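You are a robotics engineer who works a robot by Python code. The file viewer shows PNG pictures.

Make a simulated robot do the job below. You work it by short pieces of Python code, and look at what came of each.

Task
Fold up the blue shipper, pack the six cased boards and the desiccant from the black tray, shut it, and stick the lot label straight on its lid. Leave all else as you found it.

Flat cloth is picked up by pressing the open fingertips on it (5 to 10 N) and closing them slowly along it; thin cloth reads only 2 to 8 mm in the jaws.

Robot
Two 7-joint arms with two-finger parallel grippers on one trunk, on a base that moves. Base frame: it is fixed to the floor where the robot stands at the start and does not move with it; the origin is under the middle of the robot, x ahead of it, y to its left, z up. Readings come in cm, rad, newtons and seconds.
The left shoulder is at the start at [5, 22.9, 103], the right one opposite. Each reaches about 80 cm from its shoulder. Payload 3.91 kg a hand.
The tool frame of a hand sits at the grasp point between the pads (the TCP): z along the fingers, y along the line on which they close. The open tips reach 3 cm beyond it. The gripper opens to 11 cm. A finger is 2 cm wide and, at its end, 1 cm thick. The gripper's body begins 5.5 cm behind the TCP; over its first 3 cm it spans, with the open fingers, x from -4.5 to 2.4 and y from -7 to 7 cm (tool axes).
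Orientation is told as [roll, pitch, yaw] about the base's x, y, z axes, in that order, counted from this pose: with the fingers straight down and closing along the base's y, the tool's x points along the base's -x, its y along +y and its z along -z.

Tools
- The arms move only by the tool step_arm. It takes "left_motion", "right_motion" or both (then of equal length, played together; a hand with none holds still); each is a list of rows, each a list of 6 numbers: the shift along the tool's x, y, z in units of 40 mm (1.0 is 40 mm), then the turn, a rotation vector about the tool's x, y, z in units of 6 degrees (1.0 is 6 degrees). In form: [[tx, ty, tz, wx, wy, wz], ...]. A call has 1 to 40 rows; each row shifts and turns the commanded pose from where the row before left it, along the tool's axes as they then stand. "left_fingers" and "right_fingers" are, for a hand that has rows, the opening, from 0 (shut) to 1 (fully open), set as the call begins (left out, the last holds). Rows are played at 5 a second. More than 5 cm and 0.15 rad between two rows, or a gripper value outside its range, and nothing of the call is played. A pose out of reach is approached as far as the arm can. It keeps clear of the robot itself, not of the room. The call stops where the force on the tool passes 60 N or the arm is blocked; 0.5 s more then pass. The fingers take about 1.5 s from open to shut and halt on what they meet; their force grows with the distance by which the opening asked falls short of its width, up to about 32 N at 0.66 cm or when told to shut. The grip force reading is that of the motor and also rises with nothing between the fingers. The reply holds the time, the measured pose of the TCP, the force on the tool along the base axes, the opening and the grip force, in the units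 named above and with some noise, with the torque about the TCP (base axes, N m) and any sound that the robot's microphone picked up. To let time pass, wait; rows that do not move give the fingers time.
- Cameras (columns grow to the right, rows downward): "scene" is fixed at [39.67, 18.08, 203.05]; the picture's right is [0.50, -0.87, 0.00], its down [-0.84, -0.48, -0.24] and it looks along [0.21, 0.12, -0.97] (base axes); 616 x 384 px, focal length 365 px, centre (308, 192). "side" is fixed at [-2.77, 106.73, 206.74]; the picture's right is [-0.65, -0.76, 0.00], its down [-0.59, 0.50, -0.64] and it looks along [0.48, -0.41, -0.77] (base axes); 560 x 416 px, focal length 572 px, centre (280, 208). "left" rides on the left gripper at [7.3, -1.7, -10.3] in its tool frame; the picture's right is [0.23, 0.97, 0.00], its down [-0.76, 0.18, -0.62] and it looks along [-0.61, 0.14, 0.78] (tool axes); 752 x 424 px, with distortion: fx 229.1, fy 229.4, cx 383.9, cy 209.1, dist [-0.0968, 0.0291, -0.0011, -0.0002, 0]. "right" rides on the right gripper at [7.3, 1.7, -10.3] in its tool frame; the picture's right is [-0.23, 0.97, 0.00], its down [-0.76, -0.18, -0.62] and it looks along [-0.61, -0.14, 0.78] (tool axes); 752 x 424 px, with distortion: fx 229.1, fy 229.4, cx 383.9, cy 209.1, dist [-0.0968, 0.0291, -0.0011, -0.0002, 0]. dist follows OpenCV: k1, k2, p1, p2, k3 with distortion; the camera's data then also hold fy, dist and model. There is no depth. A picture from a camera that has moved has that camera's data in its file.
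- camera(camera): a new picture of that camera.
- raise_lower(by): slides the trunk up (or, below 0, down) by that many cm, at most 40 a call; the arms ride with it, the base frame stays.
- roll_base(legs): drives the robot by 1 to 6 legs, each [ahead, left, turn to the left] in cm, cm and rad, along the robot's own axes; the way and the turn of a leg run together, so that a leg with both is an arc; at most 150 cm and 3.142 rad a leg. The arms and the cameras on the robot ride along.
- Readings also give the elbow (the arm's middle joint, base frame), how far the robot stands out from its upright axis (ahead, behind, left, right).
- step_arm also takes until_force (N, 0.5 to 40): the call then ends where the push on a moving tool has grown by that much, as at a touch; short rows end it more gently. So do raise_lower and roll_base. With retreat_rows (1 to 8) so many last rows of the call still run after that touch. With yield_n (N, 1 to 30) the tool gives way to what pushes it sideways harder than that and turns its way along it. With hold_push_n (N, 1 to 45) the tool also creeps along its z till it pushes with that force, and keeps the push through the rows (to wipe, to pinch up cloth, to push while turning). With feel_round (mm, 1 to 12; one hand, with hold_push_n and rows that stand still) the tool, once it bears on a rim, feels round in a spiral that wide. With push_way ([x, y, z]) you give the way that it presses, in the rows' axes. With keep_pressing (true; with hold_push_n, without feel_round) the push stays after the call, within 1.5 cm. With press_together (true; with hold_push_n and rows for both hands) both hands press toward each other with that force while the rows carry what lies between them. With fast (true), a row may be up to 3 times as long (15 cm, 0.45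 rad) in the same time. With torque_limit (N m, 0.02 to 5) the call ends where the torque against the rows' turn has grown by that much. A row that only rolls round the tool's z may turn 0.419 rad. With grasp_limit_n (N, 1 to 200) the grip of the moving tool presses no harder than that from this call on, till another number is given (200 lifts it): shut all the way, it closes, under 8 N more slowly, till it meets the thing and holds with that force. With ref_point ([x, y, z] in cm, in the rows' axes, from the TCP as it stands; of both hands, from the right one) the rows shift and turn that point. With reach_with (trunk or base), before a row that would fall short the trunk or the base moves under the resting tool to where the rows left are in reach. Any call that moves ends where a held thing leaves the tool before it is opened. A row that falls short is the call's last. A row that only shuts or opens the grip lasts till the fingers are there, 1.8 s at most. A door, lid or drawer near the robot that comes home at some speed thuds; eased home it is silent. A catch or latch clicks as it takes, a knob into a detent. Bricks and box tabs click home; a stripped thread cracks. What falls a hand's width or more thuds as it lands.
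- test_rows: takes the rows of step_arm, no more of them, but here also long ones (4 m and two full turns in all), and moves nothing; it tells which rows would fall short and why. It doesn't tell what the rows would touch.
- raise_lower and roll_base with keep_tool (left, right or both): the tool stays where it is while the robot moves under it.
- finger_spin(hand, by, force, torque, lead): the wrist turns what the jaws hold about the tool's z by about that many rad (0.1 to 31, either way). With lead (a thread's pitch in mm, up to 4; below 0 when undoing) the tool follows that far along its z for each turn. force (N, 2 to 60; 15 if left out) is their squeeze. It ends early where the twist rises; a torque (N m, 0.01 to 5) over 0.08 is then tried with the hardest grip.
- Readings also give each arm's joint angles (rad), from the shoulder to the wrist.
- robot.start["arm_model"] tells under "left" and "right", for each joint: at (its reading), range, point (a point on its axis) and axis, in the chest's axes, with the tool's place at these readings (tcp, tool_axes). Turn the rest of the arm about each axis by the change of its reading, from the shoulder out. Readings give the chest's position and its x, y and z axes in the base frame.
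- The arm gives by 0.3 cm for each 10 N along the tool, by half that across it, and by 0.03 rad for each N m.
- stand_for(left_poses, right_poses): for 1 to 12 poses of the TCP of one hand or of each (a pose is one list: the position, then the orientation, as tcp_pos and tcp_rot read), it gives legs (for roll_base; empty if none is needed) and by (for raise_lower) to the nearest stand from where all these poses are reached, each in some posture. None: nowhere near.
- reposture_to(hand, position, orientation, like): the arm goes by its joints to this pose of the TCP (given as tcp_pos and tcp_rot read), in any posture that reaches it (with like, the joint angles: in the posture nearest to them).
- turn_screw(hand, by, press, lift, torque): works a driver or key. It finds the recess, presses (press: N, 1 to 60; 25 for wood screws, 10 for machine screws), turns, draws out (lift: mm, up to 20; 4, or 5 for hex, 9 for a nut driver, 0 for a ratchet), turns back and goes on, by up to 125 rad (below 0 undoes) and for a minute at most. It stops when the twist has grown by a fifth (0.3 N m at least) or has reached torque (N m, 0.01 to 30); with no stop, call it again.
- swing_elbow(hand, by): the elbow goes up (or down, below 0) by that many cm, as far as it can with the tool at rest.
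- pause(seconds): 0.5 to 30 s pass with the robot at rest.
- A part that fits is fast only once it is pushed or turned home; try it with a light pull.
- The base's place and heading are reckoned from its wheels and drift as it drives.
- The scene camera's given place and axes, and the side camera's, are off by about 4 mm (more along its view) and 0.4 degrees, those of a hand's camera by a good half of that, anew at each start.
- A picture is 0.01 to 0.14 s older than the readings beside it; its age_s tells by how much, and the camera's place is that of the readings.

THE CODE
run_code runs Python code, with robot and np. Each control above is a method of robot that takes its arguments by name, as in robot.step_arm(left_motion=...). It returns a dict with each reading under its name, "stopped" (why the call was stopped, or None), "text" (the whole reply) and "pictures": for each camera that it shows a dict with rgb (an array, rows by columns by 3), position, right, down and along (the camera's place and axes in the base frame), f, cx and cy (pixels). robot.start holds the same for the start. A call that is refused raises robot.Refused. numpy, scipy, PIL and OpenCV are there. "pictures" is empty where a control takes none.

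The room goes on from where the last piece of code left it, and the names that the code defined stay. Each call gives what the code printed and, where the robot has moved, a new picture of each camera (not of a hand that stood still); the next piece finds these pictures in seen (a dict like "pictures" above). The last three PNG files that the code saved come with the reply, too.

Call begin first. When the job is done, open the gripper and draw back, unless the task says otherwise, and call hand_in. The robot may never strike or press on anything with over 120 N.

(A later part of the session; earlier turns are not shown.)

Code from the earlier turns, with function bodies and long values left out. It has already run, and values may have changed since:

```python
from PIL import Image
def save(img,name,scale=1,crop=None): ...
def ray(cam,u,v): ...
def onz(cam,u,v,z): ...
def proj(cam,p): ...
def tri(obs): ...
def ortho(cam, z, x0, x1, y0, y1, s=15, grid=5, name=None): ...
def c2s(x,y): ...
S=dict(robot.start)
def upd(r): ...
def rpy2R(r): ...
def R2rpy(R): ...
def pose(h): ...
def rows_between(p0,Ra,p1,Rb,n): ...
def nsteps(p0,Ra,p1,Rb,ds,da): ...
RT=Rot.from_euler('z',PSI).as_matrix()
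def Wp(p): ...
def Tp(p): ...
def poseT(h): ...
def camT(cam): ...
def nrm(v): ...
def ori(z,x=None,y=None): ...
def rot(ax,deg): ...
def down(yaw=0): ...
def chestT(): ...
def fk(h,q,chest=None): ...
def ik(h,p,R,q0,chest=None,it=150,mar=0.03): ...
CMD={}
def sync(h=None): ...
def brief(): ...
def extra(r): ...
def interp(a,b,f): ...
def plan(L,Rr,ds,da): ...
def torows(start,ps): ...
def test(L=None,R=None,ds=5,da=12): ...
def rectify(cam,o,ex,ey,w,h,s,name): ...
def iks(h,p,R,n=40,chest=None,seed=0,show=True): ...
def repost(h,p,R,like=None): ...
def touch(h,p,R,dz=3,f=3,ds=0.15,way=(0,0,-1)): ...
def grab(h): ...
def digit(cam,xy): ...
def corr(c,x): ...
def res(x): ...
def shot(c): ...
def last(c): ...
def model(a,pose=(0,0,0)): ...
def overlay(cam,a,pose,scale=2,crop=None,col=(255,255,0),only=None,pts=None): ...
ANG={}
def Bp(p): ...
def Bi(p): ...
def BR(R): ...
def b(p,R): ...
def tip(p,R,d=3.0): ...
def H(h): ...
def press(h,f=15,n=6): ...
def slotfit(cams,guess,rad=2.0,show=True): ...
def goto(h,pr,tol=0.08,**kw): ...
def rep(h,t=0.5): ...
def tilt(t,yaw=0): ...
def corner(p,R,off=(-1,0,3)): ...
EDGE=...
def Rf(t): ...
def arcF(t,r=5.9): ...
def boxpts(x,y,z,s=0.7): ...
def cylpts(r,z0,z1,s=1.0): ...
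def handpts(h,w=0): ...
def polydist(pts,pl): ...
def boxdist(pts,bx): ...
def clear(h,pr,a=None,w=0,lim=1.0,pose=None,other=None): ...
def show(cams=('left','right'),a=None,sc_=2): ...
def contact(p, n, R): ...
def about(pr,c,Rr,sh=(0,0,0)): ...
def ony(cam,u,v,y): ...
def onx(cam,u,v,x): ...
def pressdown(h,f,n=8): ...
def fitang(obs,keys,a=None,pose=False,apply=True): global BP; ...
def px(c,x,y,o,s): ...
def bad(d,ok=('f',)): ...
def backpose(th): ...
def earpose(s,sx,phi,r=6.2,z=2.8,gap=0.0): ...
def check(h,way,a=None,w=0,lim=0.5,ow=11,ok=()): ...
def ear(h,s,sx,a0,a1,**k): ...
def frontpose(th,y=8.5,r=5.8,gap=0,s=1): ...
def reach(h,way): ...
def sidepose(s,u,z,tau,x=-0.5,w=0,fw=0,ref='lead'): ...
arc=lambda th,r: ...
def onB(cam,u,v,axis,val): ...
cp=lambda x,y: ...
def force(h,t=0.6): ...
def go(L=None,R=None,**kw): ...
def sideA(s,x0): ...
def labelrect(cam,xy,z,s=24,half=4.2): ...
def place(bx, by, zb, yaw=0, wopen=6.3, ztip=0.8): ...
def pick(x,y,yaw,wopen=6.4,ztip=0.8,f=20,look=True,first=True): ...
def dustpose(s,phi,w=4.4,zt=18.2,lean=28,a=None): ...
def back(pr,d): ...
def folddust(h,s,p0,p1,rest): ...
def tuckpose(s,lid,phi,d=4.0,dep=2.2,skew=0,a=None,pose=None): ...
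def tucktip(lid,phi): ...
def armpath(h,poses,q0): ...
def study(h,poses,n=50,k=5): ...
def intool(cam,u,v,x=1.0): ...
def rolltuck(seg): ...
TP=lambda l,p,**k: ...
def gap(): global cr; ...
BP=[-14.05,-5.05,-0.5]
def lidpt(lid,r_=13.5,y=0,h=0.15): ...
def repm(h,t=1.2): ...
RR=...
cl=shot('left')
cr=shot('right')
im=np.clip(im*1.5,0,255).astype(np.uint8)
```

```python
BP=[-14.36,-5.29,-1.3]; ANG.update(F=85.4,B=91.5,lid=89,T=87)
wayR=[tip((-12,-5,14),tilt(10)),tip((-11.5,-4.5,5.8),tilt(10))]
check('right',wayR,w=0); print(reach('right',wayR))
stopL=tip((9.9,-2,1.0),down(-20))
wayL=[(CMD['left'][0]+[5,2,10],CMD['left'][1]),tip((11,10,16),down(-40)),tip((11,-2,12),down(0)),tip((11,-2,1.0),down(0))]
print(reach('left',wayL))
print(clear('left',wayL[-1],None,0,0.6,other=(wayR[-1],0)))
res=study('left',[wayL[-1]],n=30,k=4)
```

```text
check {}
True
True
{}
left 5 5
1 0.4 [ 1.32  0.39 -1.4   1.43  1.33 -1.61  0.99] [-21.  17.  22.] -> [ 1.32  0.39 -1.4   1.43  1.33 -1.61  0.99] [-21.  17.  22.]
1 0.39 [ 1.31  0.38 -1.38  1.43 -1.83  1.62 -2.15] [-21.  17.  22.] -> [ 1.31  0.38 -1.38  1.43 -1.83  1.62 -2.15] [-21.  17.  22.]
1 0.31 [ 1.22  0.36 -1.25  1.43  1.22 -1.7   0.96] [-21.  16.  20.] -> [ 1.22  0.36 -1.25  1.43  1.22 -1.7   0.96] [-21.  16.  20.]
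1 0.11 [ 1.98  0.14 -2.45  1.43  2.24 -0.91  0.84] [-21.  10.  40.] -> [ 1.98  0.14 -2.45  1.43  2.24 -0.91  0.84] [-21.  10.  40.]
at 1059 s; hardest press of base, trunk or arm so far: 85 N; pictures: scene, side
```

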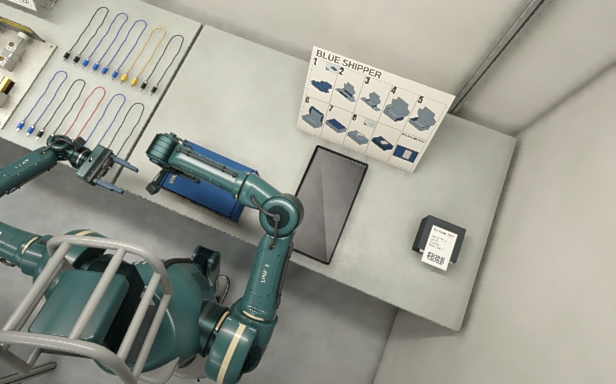

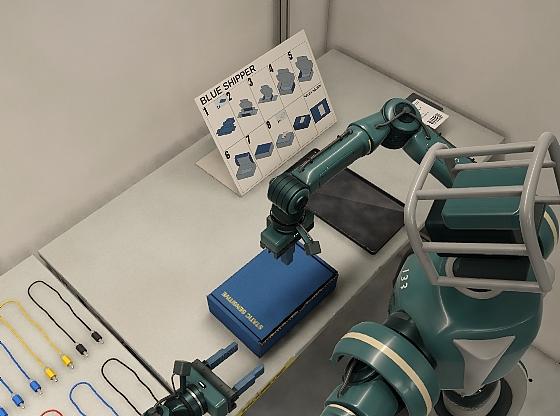

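```python
wayR=[tip((-12,-4,14),tilt(10)),tip((-11.3,-4,6.4),tilt(10))]
go(R=wayR,quiet=True)
wayL=[(CMD['left'][0]+[5,2,10],CMD['left'][1]),tip((11,10,16),down(-40)),tip((11,-1,12),down(0))]
check('left',wayL+[tip((11,-1,1.0),down(0))],w=8,ow=0)
if reach('left',wayL):
    go(L=wayL,lf=0.7,quiet=True)
    r=go(L=tip((11,-1,1.0),down(0)),ds=1.5,until_force=4,quiet=True)
    goto('left',tip((9.75,-1,1.0),down(0)),ds=0.3,until_force=2); repm('left',0.6); brief()
    show(('right','side'))
```

```text
check {}
  tip [ 9.75 -1.08  1.07] F [ 0.1 -0.6 -1.1]
      M [ 0.02 -0.06 -0.02] mean [0.26, -0.16, -0.13]
t=1076.6 stop=None
 l p=[-4.63, -6.59, 4.07] z=[-0.0, 0.0, -1.0] x=[-1.0, 0.02, 0.0] F=[0.1, -0.6, -1.1] w=7.73 g=0.1 elb=[-21.0, 19.0, 24.0] q=[1.39, 0.44, -1.52, 1.5, -1.73, 1.54, -2.11]
 r p=[-26.05, -8.94, 9.55] z=[0.17, -0.0, -0.98] x=[-0.98, 0.02, -0.17] F=[-0.4, -0.1, -0.1] w=0.01 g=25.2 elb=[-20.0, -36.0, 39.0] q=[1.89, -0.04, -1.82, 2.01, 1.6, -1.28, 2.05]
side crop origin 123 141 scale 4
at 1077 s; hardest press of base, trunk or arm so far: 85 N; pictures: scene, right, left, side, a.png, b.png
```

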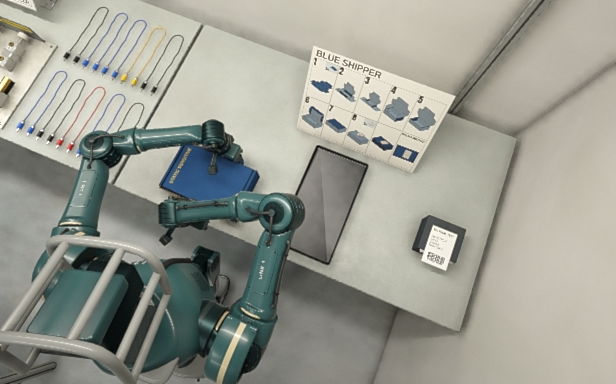

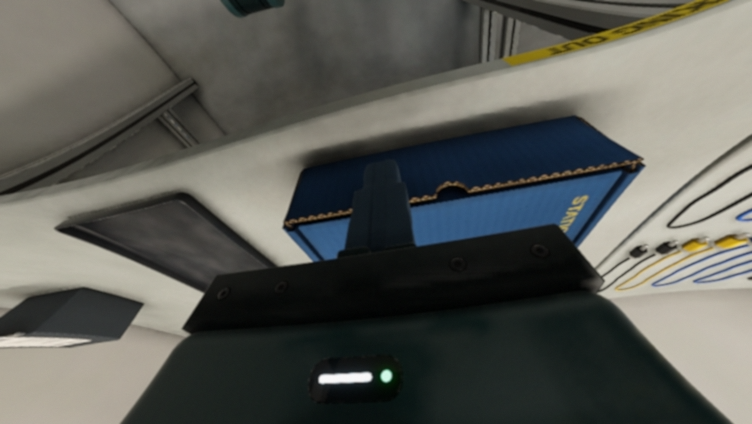

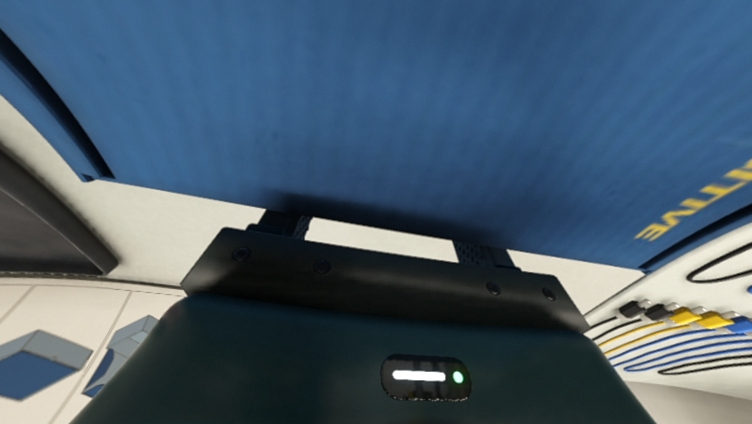

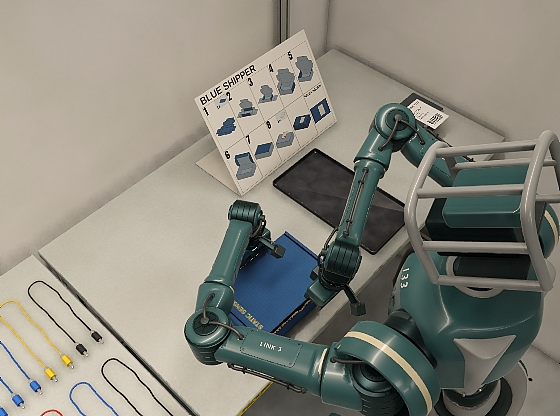

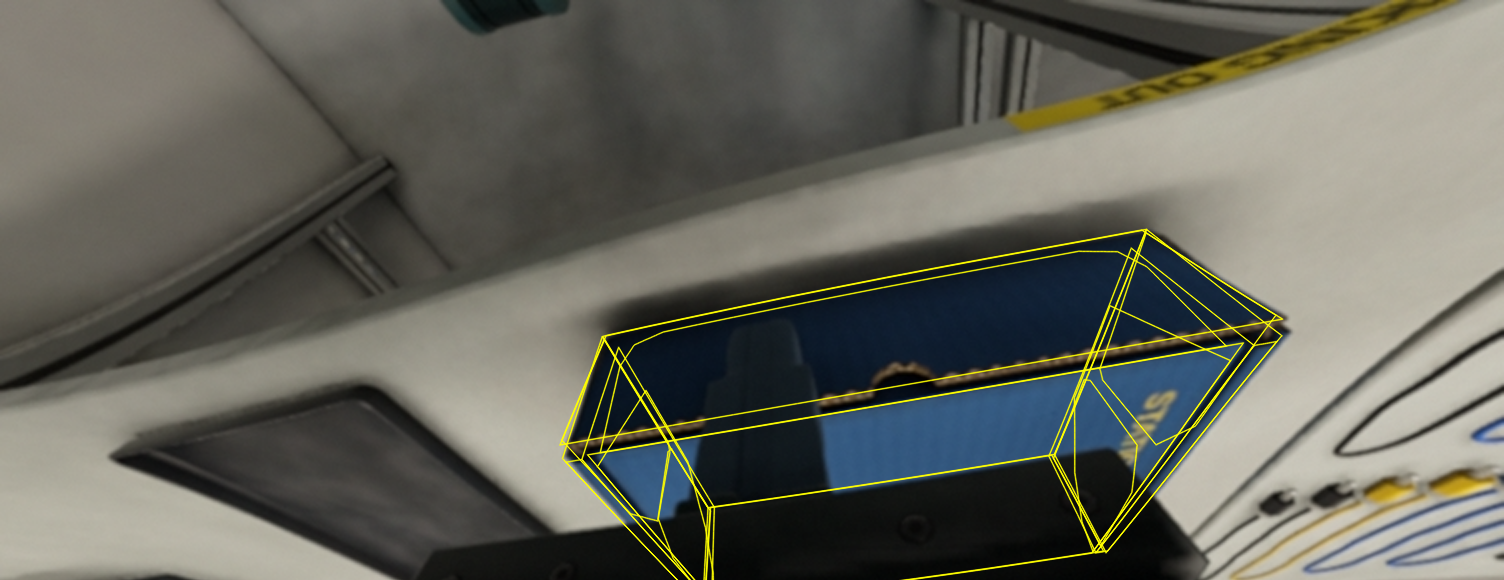

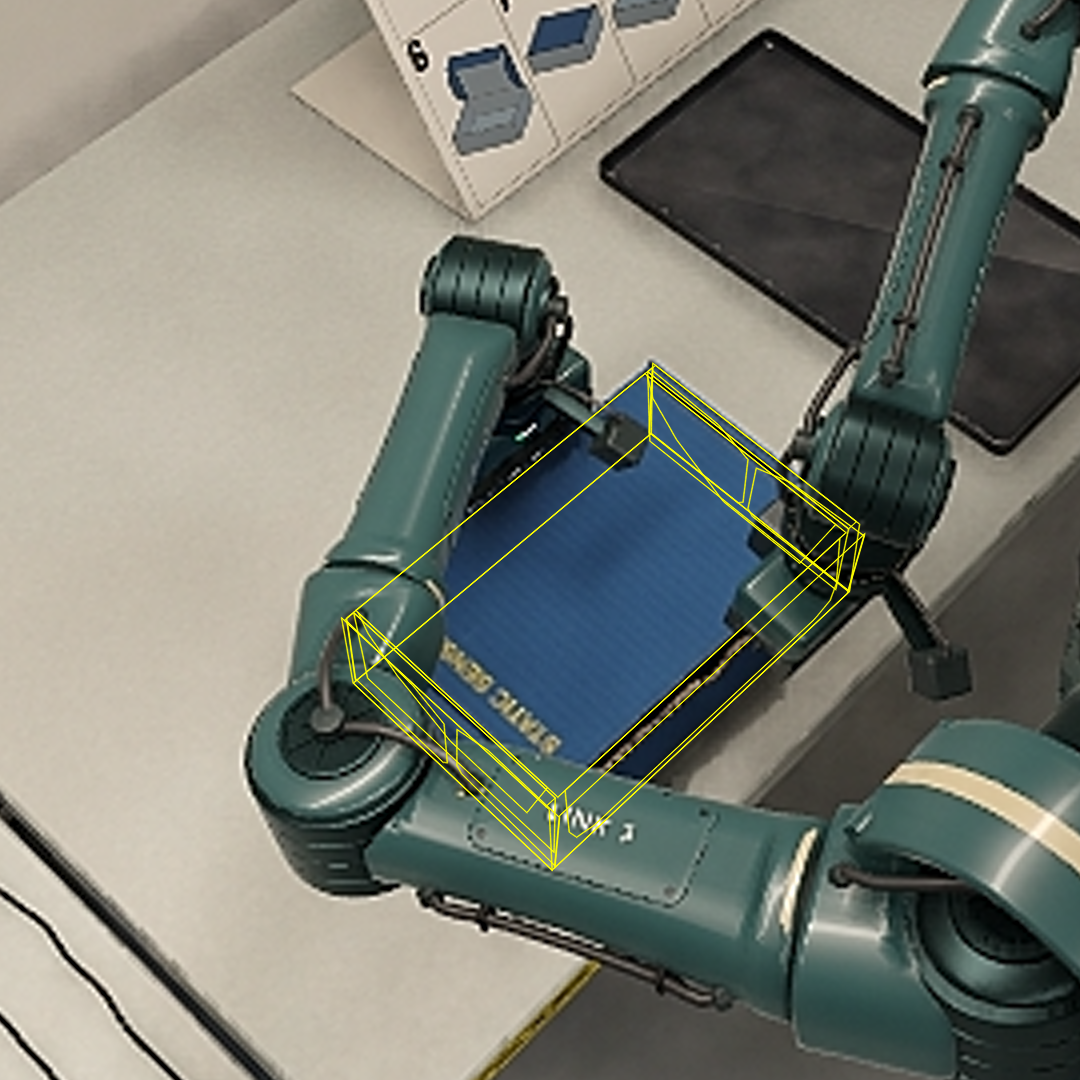

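```python
for x in (-10.2,-9.9,-9.65,-9.4,-9.2,-9.0,-8.8):
    go(R=tip((x,-2.8,6.4),tilt(10)),ds=0.3,hold=1,quiet=True); force('right',0.5)
    Fm=np.array(S['right_mean force'])@RT; Fl=np.array(S['left_mean force'])@RT; p,R_=poseT('right')
    print(x,np.round(Bi(p+3*R_[:,2]),2),np.round(Fm,1),np.round(Fl,1))
    if abs(Fm[0])>7: break
cr=shot('right'); save(np.clip(cr['rgb']*1.6,0,255).astype(np.uint8),'a.png',4,(270,90,660,270))
```

```text
-10.2 [-10.11  -2.92   6.34] [0.2 0.  0. ] [0.3 0.2 0.2]
-9.9 [-9.97 -2.96  6.35] [-1.4 -0.1 -0.5] [ 0.6 -0.3  0. ]
-9.65 [-9.71 -3.03  6.39] [-2.4  0.  -0.4] [2.  0.3 0.2]
-9.4 [-9.45 -3.06  6.33] [-3.1  0.4  0. ] [2.3 1.  0.3]
-9.2 [-9.25 -2.97  6.39] [-4.8  0.2  0.3] [3.4 0.5 0. ]
-9.0 [-9.28 -3.04  6.35] [-6.2 -0.1  0.6] [ 4.7  0.7 -0.3]
-8.8 [-9.24 -2.97  6.34] [-8.3 -0.8  2.7] [ 5.9  0.6 -0.6]
at 1085 s; hardest press of base, trunk or arm so far: 85 N; pictures: scene, right, side, a.png
```

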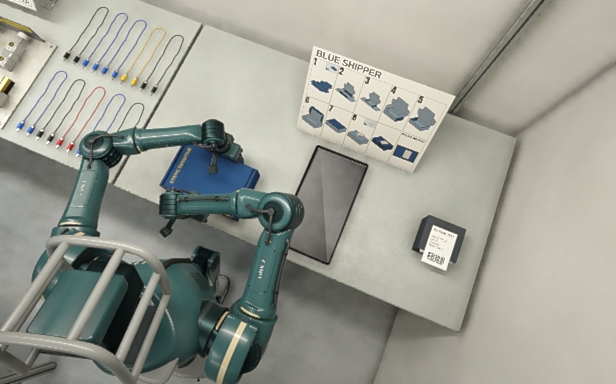

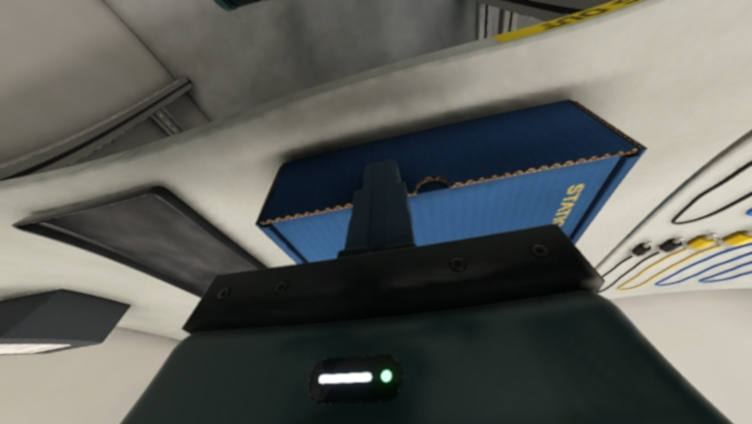

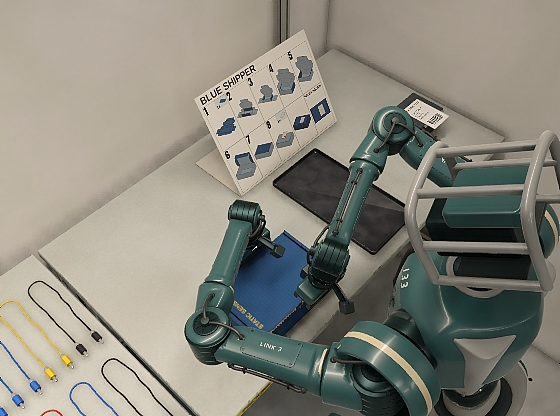

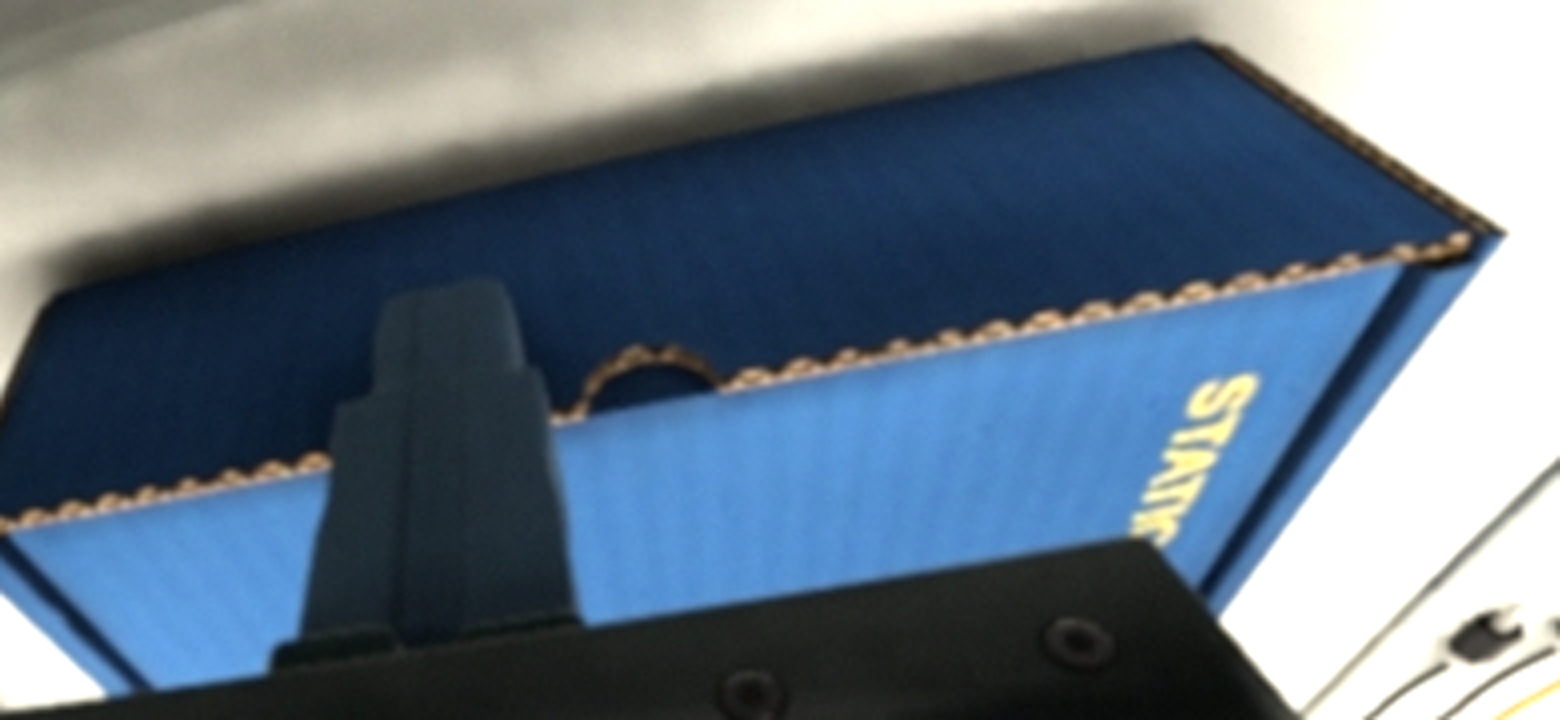

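```python
go(R=tip((-11.3,-2.8,6.4),tilt(10)),ds=0.4,quiet=True)
go(L=[tip((11,-1,1.2),down(0)),tip((11,-1,13),down(0)),tip((6,22,20),down(-20))],quiet=True)
goto('right',[tip((-12,-3,15),tilt(10)),tip((-3.5,-1,19),down(0))]); cr=shot('right')
im=ortho(cr,7.75,-26,-3,-21,10,s=40,grid=0)
im=np.clip(im*1.5,0,255).astype(np.uint8); Image.fromarray(im).save('a.png'); brief()
```

```text
t=1094.8 stop=None
 l p=[-7.71, 16.74, 22.78] z=[-0.01, 0.0, -1.0] x=[-0.93, 0.36, 0.01] F=[0.3, 0.7, -0.1] w=7.73 g=0.1 elb=[-31.0, 32.0, 32.0] q=[1.7, 1.01, -1.35, 1.63, -1.48, 1.9, -2.87]
 r p=[-18.02, -6.18, 21.98] z=[0.01, -0.0, -1.0] x=[-1.0, 0.02, -0.01] F=[-0.4, -1.1, 0.8] w=0.01 g=24.5 elb=[-21.0, -36.0, 40.0] q=[1.94, -0.02, -1.58, 1.53, 1.93, -1.57, 1.57]
at 1095 s; hardest press of base, trunk or arm so far: 85 N; pictures: scene, right, left, side, a.png
```

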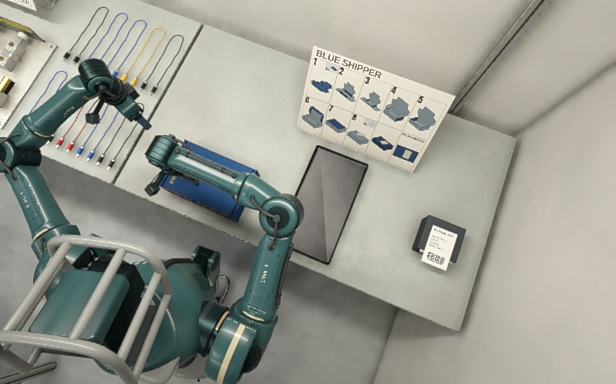

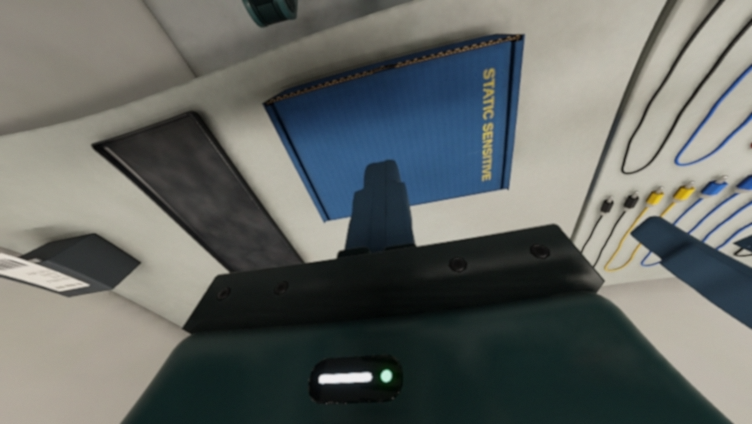

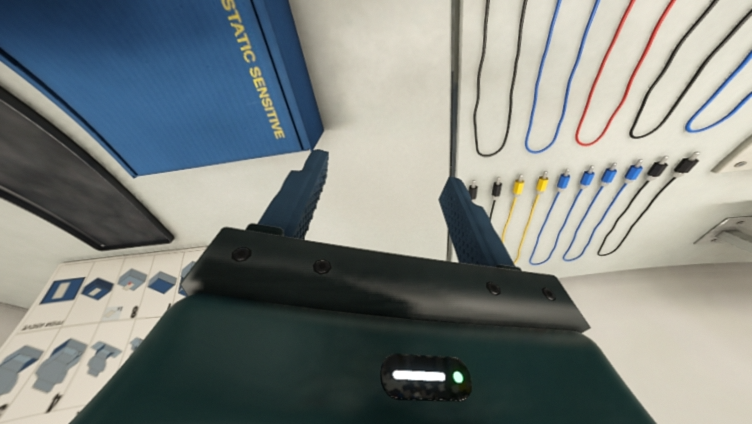

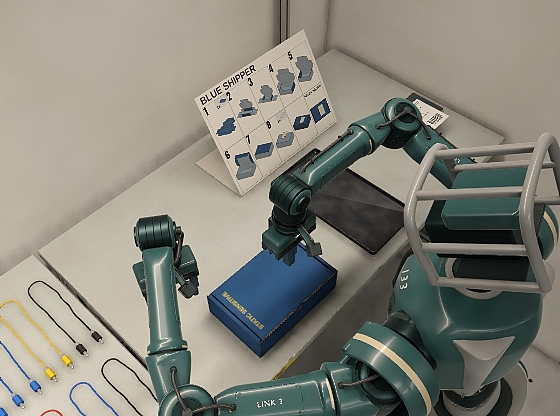

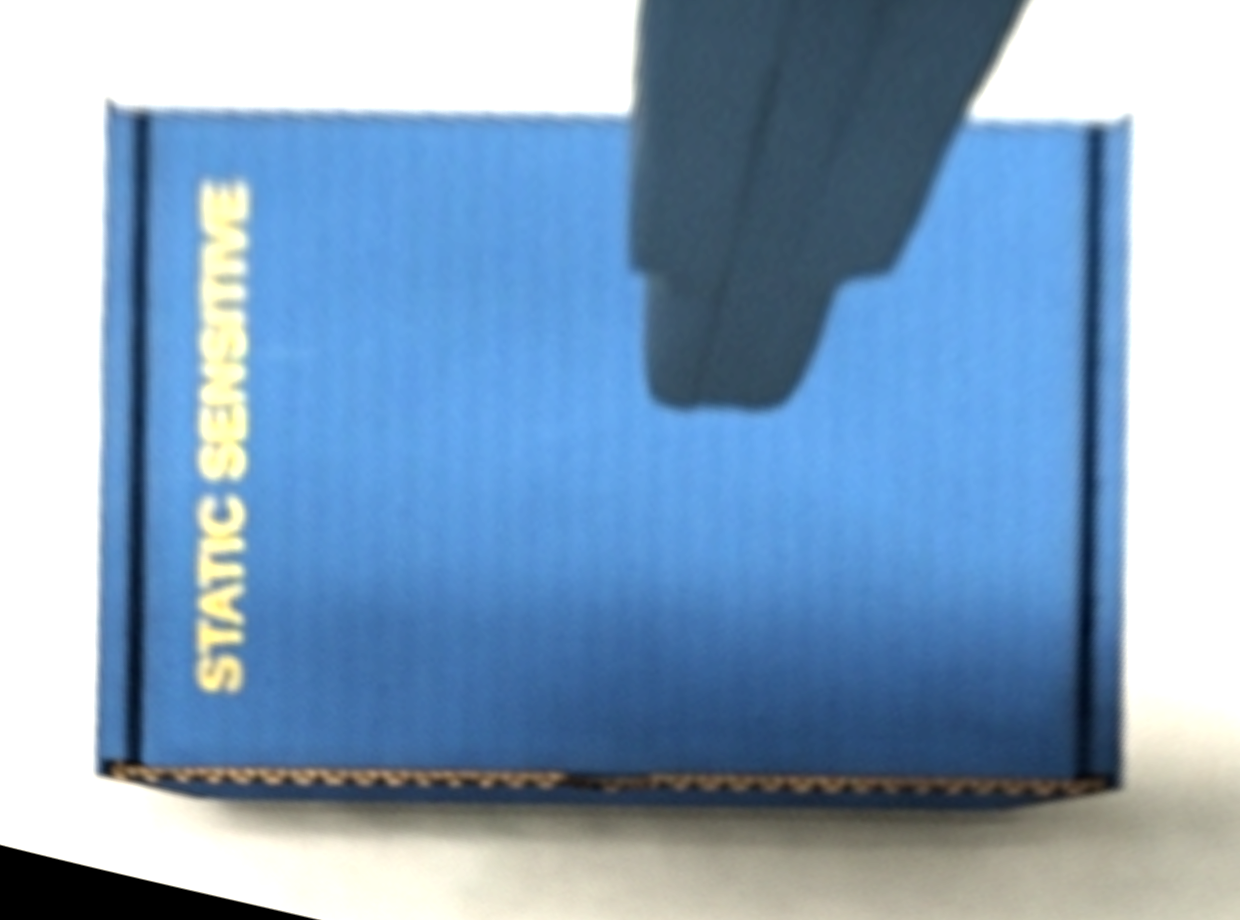

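```python
BP=[-14.11,-5.35,-0.8]; ANG.update(F=90,B=91,lid=89,T=89)
LOOK=(np.array([-15,-72,24.]),down(-15))
way=[(np.array([-16,-40,25.]),down(0)),LOOK]
check('right',way,w=0); print(reach('right',way))
res=study('right',[LOOK],n=30,k=6)
c_sc=shot('scene'); save(c_sc['rgb'],'a.png',10,(390,190,500,300))
```

```text
check {}
True
right 17 17
1 0.52 [2.27 0.12 1.96 1.37 0.77 1.35 2.15] [-26. -44.  48.] -> [2.27 0.12 1.96 1.37 0.77 1.35 2.15] [-26. -44.  48.]
1 0.47 [ 2.08  0.06  1.72  1.37 -2.1  -1.51 -1.12] [-22. -43.  44.] -> [ 2.08  0.06  1.72  1.37 -2.1  -1.51 -1.12] [-22. -43.  44.]
1 0.43 [-0.2   2.13 -0.01  1.37  2.16 -1.47  0.09] [-44. -65.  45.] -> [-0.2   2.13 -0.01  1.37  2.16 -1.47  0.09] [-44. -65.  45.]
1 0.41 [ 1.99  0.06  1.61  1.37 -1.99 -1.59 -1.16] [-21. -43.  42.] -> [ 1.99  0.06  1.61  1.37 -1.99 -1.59 -1.16] [-21. -43.  42.]
1 0.37 [-0.25  1.95  0.26  1.37  1.93 -1.64  0.17] [-45. -67.  40.] -> [-0.25  1.95  0.26  1.37  1.93 -1.64  0.17] [-45. -67.  40.]
1 0.36 [1.93 0.06 1.54 1.37 1.22 1.65 1.96] [-21. -43.  40.] -> [1.93 0.06 1.54 1.37 1.22 1.65 1.96] [-21. -43.  40.]
at 1095 s; hardest press of base, trunk or arm so far: 85 N; pictures: scene, side, a.png
```

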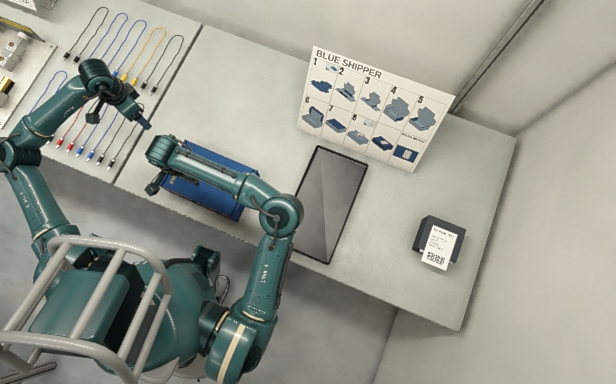

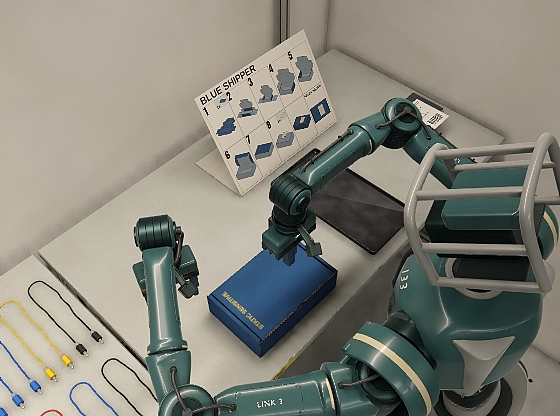

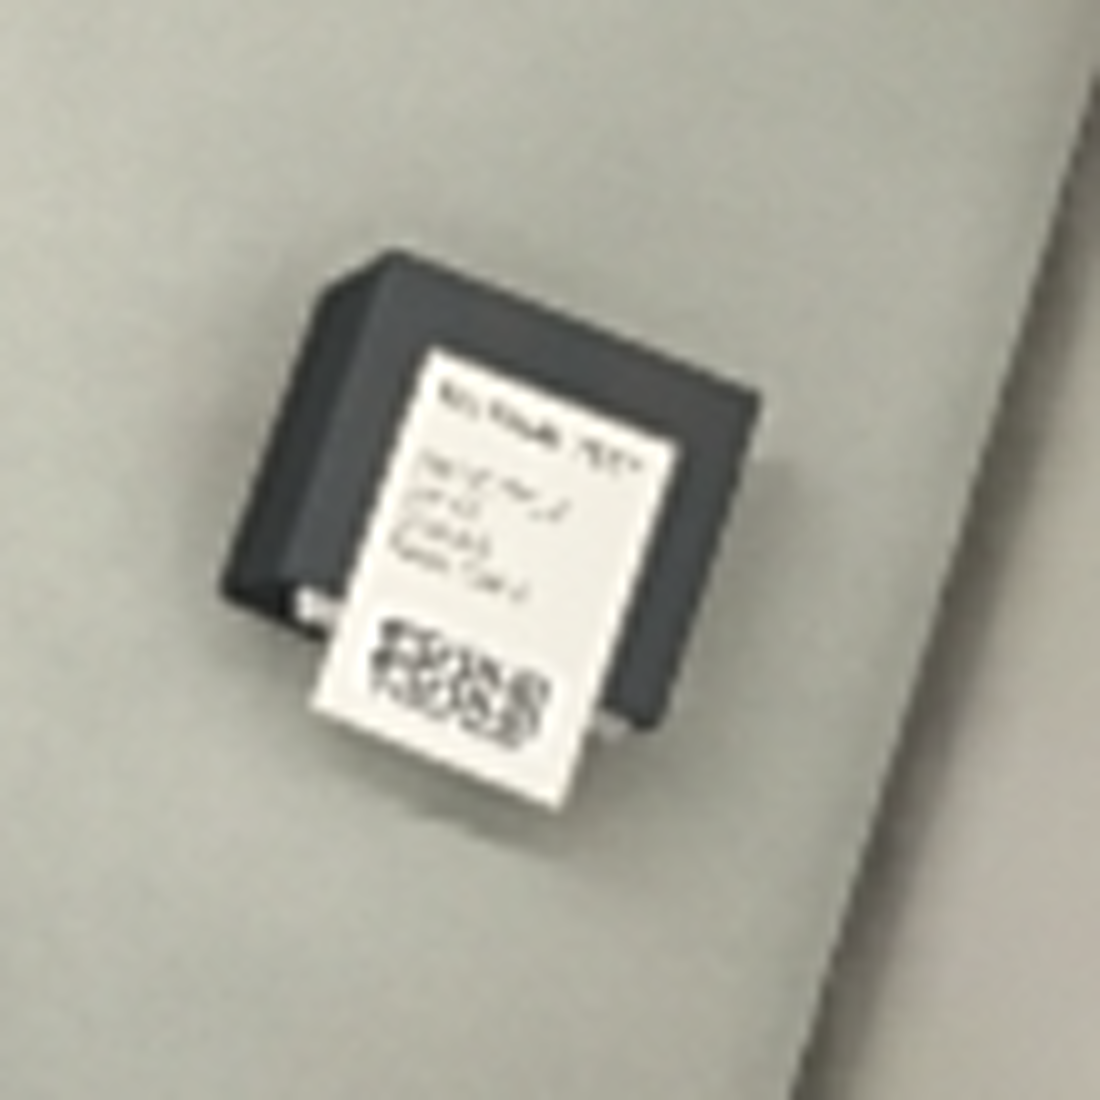

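```python
go(R=way[0],rf=0.9,quiet=True); goto('right',(np.array([-13,-62,23.]),down(-30))); c1=shot('right')
goto('right',(np.array([-10,-75,21.]),down(-5))); c2=shot('right'); brief()
save(c1['rgb'],'a.png',2); save(c2['rgb'],'b.png',2)
```

```text
t=1106.0 stop=None
 l p=[-7.68, 16.79, 22.79] z=[-0.0, 0.0, -1.0] x=[-0.93, 0.36, 0.0] F=[0.1, 0.3, 0.4] w=7.73 g=0.1 elb=[-32.0, 32.0, 32.0] q=[1.7, 1.01, -1.35, 1.63, -1.48, 1.9, -2.87]
 r p=[-9.99, -75.02, 20.85] z=[0.0, 0.0, -1.0] x=[-1.0, 0.08, -0.0] F=[-0.5, -0.6, 0.5] w=9.91 g=0.1 elb=[-38.0, -68.0, 33.0] q=[1.88, 1.25, -1.65, 1.07, 1.56, -1.8, -0.1]
at 1106 s; hardest press of base, trunk or arm so far: 85 N; pictures: scene, right, side, a.png, b.png
```

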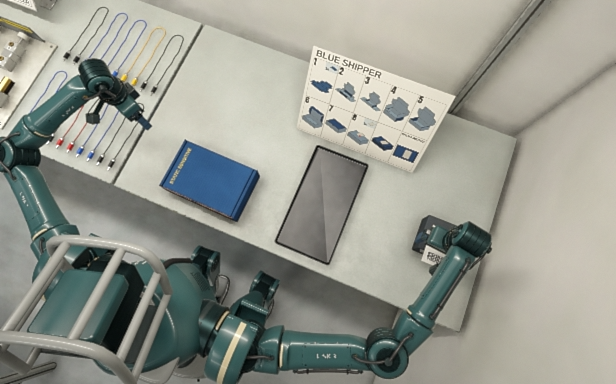

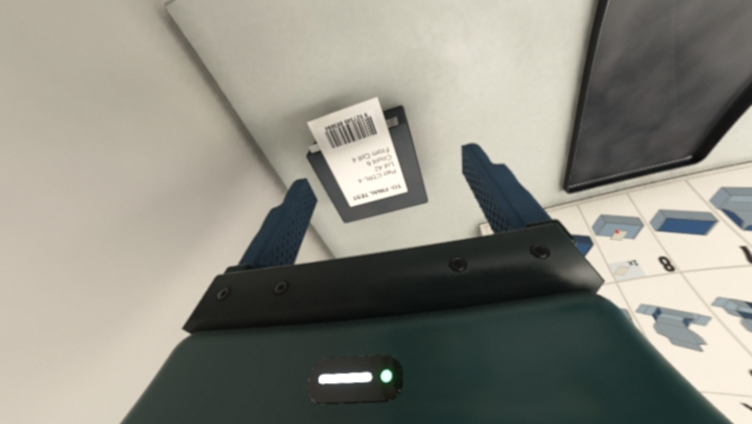

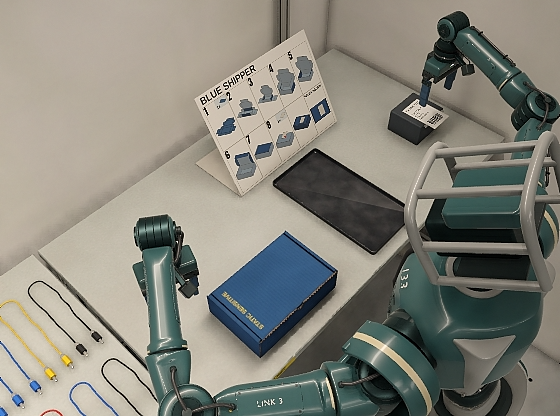

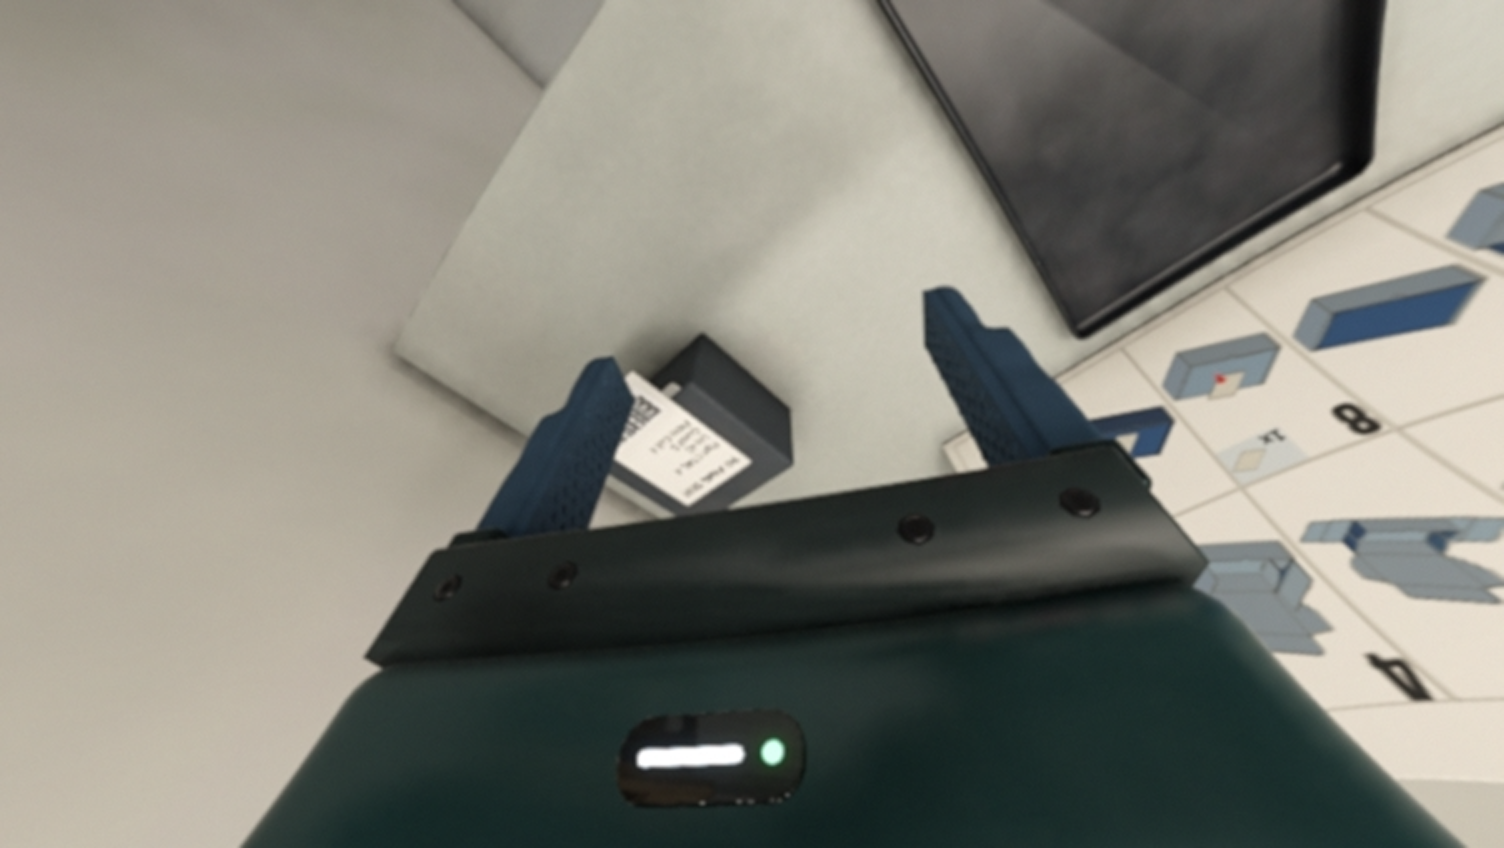

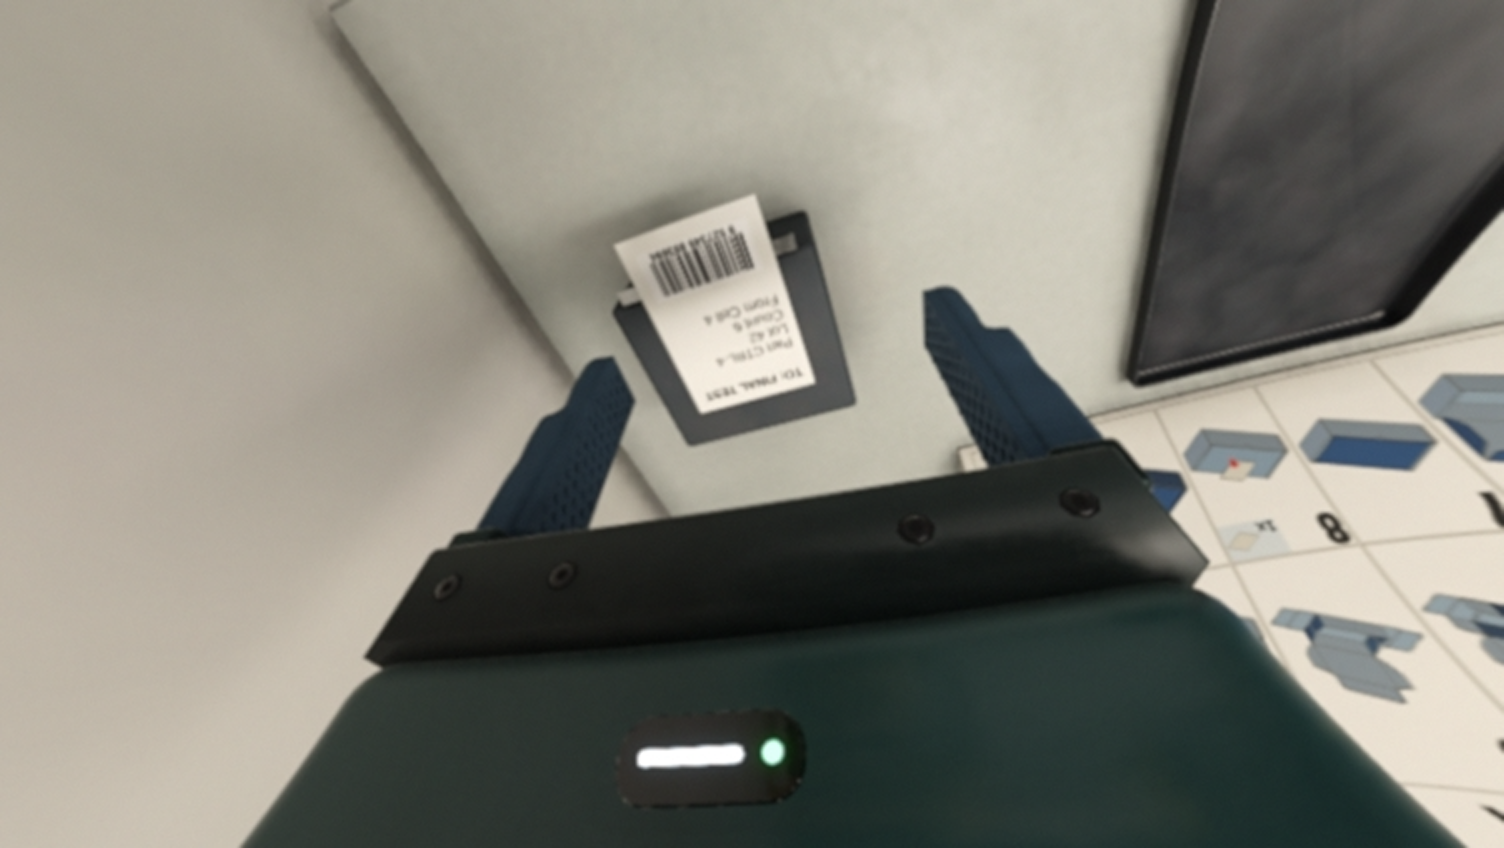

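```python
for n,a_,b_ in (('near-left',(631,371),(755,194)),('far-left',(752,461),(816,382)),('far-right',(689,506),(701,413)),('disp top far-left',(793,463),(857,403)),('disp bottom near-left',(703,334),(805,211))):
    print(n,tri([(c1,a_[0]/2,a_[1]/2),(c2,b_[0]/2,b_[1]/2)]))
SIDEV=(np.array([-12,-62,16.]),tilt(40,-90))
way=[(np.array([-13,-62,24.]),tilt(10,-45)),SIDEV]
check('right',way,w=10); print(reach('right',way))
```

```text
near-left (array([-12.611455  , -74.6928232 ,   7.65767434]), [0.01, 0.01])
far-left (array([ -1.14193014, -74.54162594,   7.5410326 ]), [0.04, 0.04])
far-right (array([ -0.93201385, -82.27497245,   7.47537237]), [0.09, 0.09])
disp top far-left (array([  1.29430462, -72.41424021,   7.41746012]), [0.03, 0.03])
disp bottom near-left (array([ -9.17816537, -72.61518037,   0.40292193]), [0.09, 0.09])
check {}
True
at 1106 s; hardest press of base, trunk or arm so far: 85 N; pictures: scene, side
```

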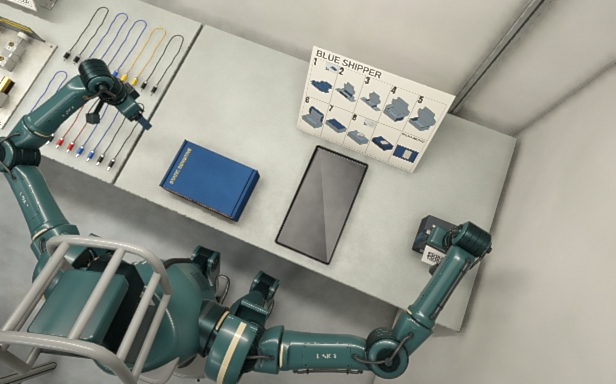

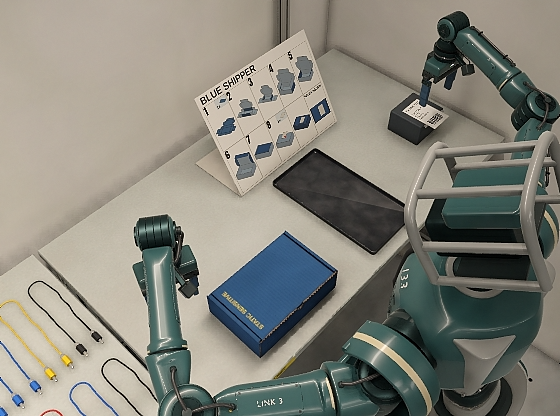

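```python
go(R=way,quiet=True); goto('right',(np.array([-12,-65,13.]),tilt(45,-90))); c3=shot('right'); brief()
save(c3['rgb'],'a.png',5,(240,70,520,260))
```

```text
t=1112.7 stop=None
 l p=[-7.59, 16.83, 22.8] z=[-0.01, 0.0, -1.0] x=[-0.93, 0.36, 0.01] F=[-0.1, 0.7, 0.4] w=7.73 g=0.0 elb=[-32.0, 32.0, 32.0] q=[1.65, 1.01, -1.31, 1.64, -1.5, 1.9, -2.87]
 r p=[-12.25, -65.07, 13.04] z=[0.0, -0.71, -0.71] x=[0.0, 0.71, -0.71] F=[-0.1, -0.5, -0.2] w=9.91 g=0.1 elb=[-38.0, -67.0, 31.0] q=[1.7, 1.23, -1.83, 1.86, 0.93, -1.88, 2.14]
at 1113 s; hardest press of base, trunk or arm so far: 85 N; pictures: scene, right, side, a.png
```

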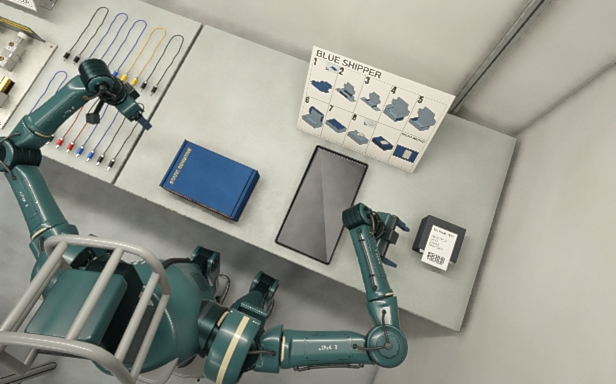

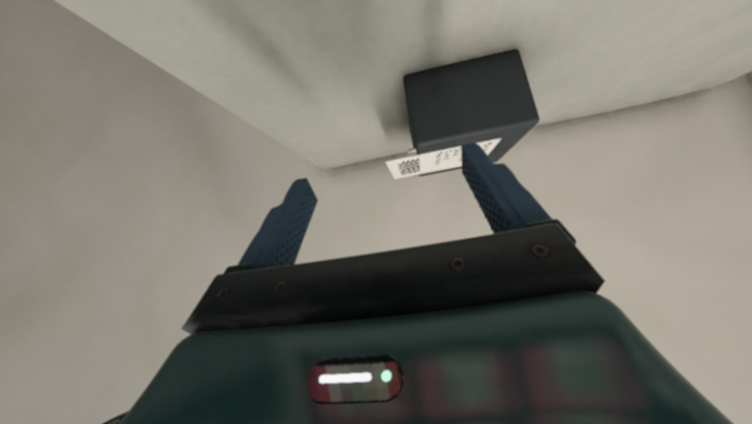

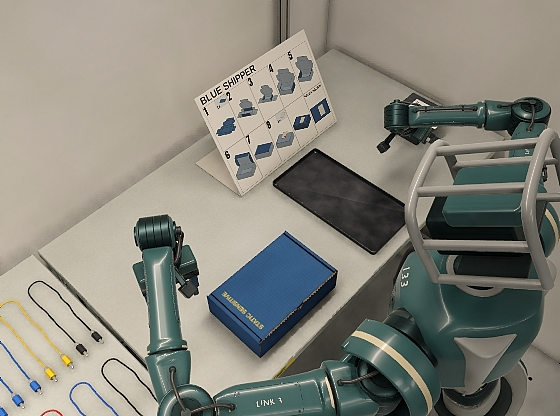

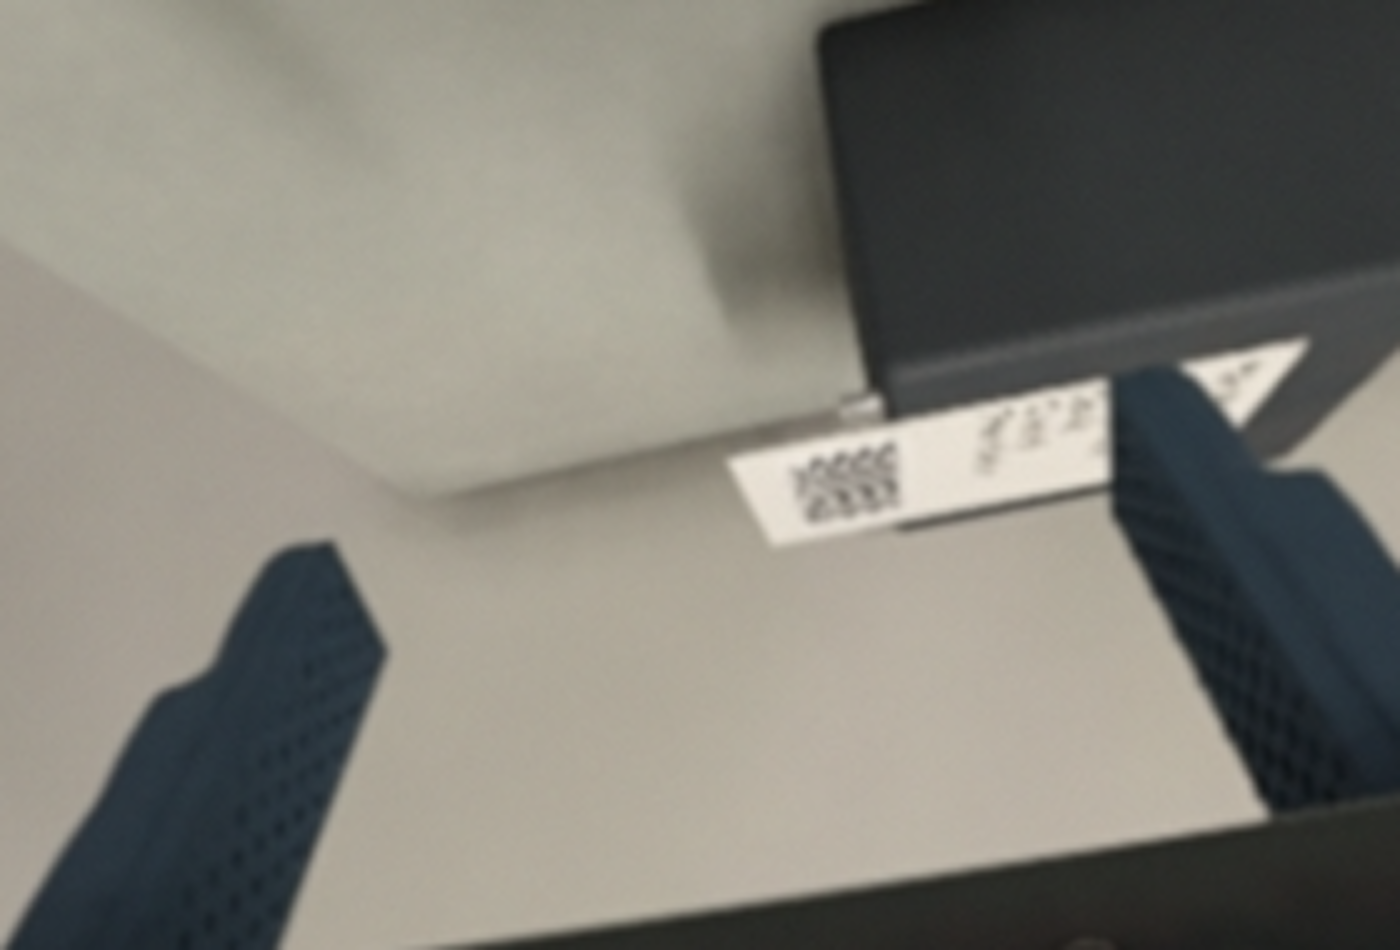

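```python
q3=lambda u,v:(c3,240+u/5-0.4,70+v/5-0.4)
q2=lambda u,v:(c2,u/2-0.25,v/2-0.25); q1=lambda u,v:(c1,u/2-0.25,v/2-0.25)
LAB={}
for n,ob in (('nl',[q1(631,371),q2(755,194),q3(724,459)]),('nr',[q2(614,245),q3(773,546)]),('fl',[q1(752,461),q2(816,382),q3(1312,336)]),('fr',[q1(689,506),q2(701,413)]),('bar',[q2(795,233),q3(840,400)]),('bot',[q1(703,334),q2(805,211),q3(817,33)])):
    LAB[n],e=tri(ob); print(n,np.round(LAB[n],2),e)
im=ortho(c2,7.3,-16,4,-88,-69,s=50,grid=1); Image.fromarray(im).save('a.png')
```

```text
nl [-12.66 -74.69   7.68] [0.02, 0.02, 0.02]
nr [-12.59 -82.27   7.71] [0.01, 0.01]
fl [ -1.21 -74.55   7.56] [0.04, 0.04, 0.01]
fr [ -0.96 -82.31   7.43] [0.08, 0.08]
bar [-10.23 -73.4    7.44] [0.01, 0.01]
bot [ -9.29 -72.61   0.47] [0.13, 0.05, 0.09]
at 1113 s; hardest press of base, trunk or arm so far: 85 N; pictures: a.png
```

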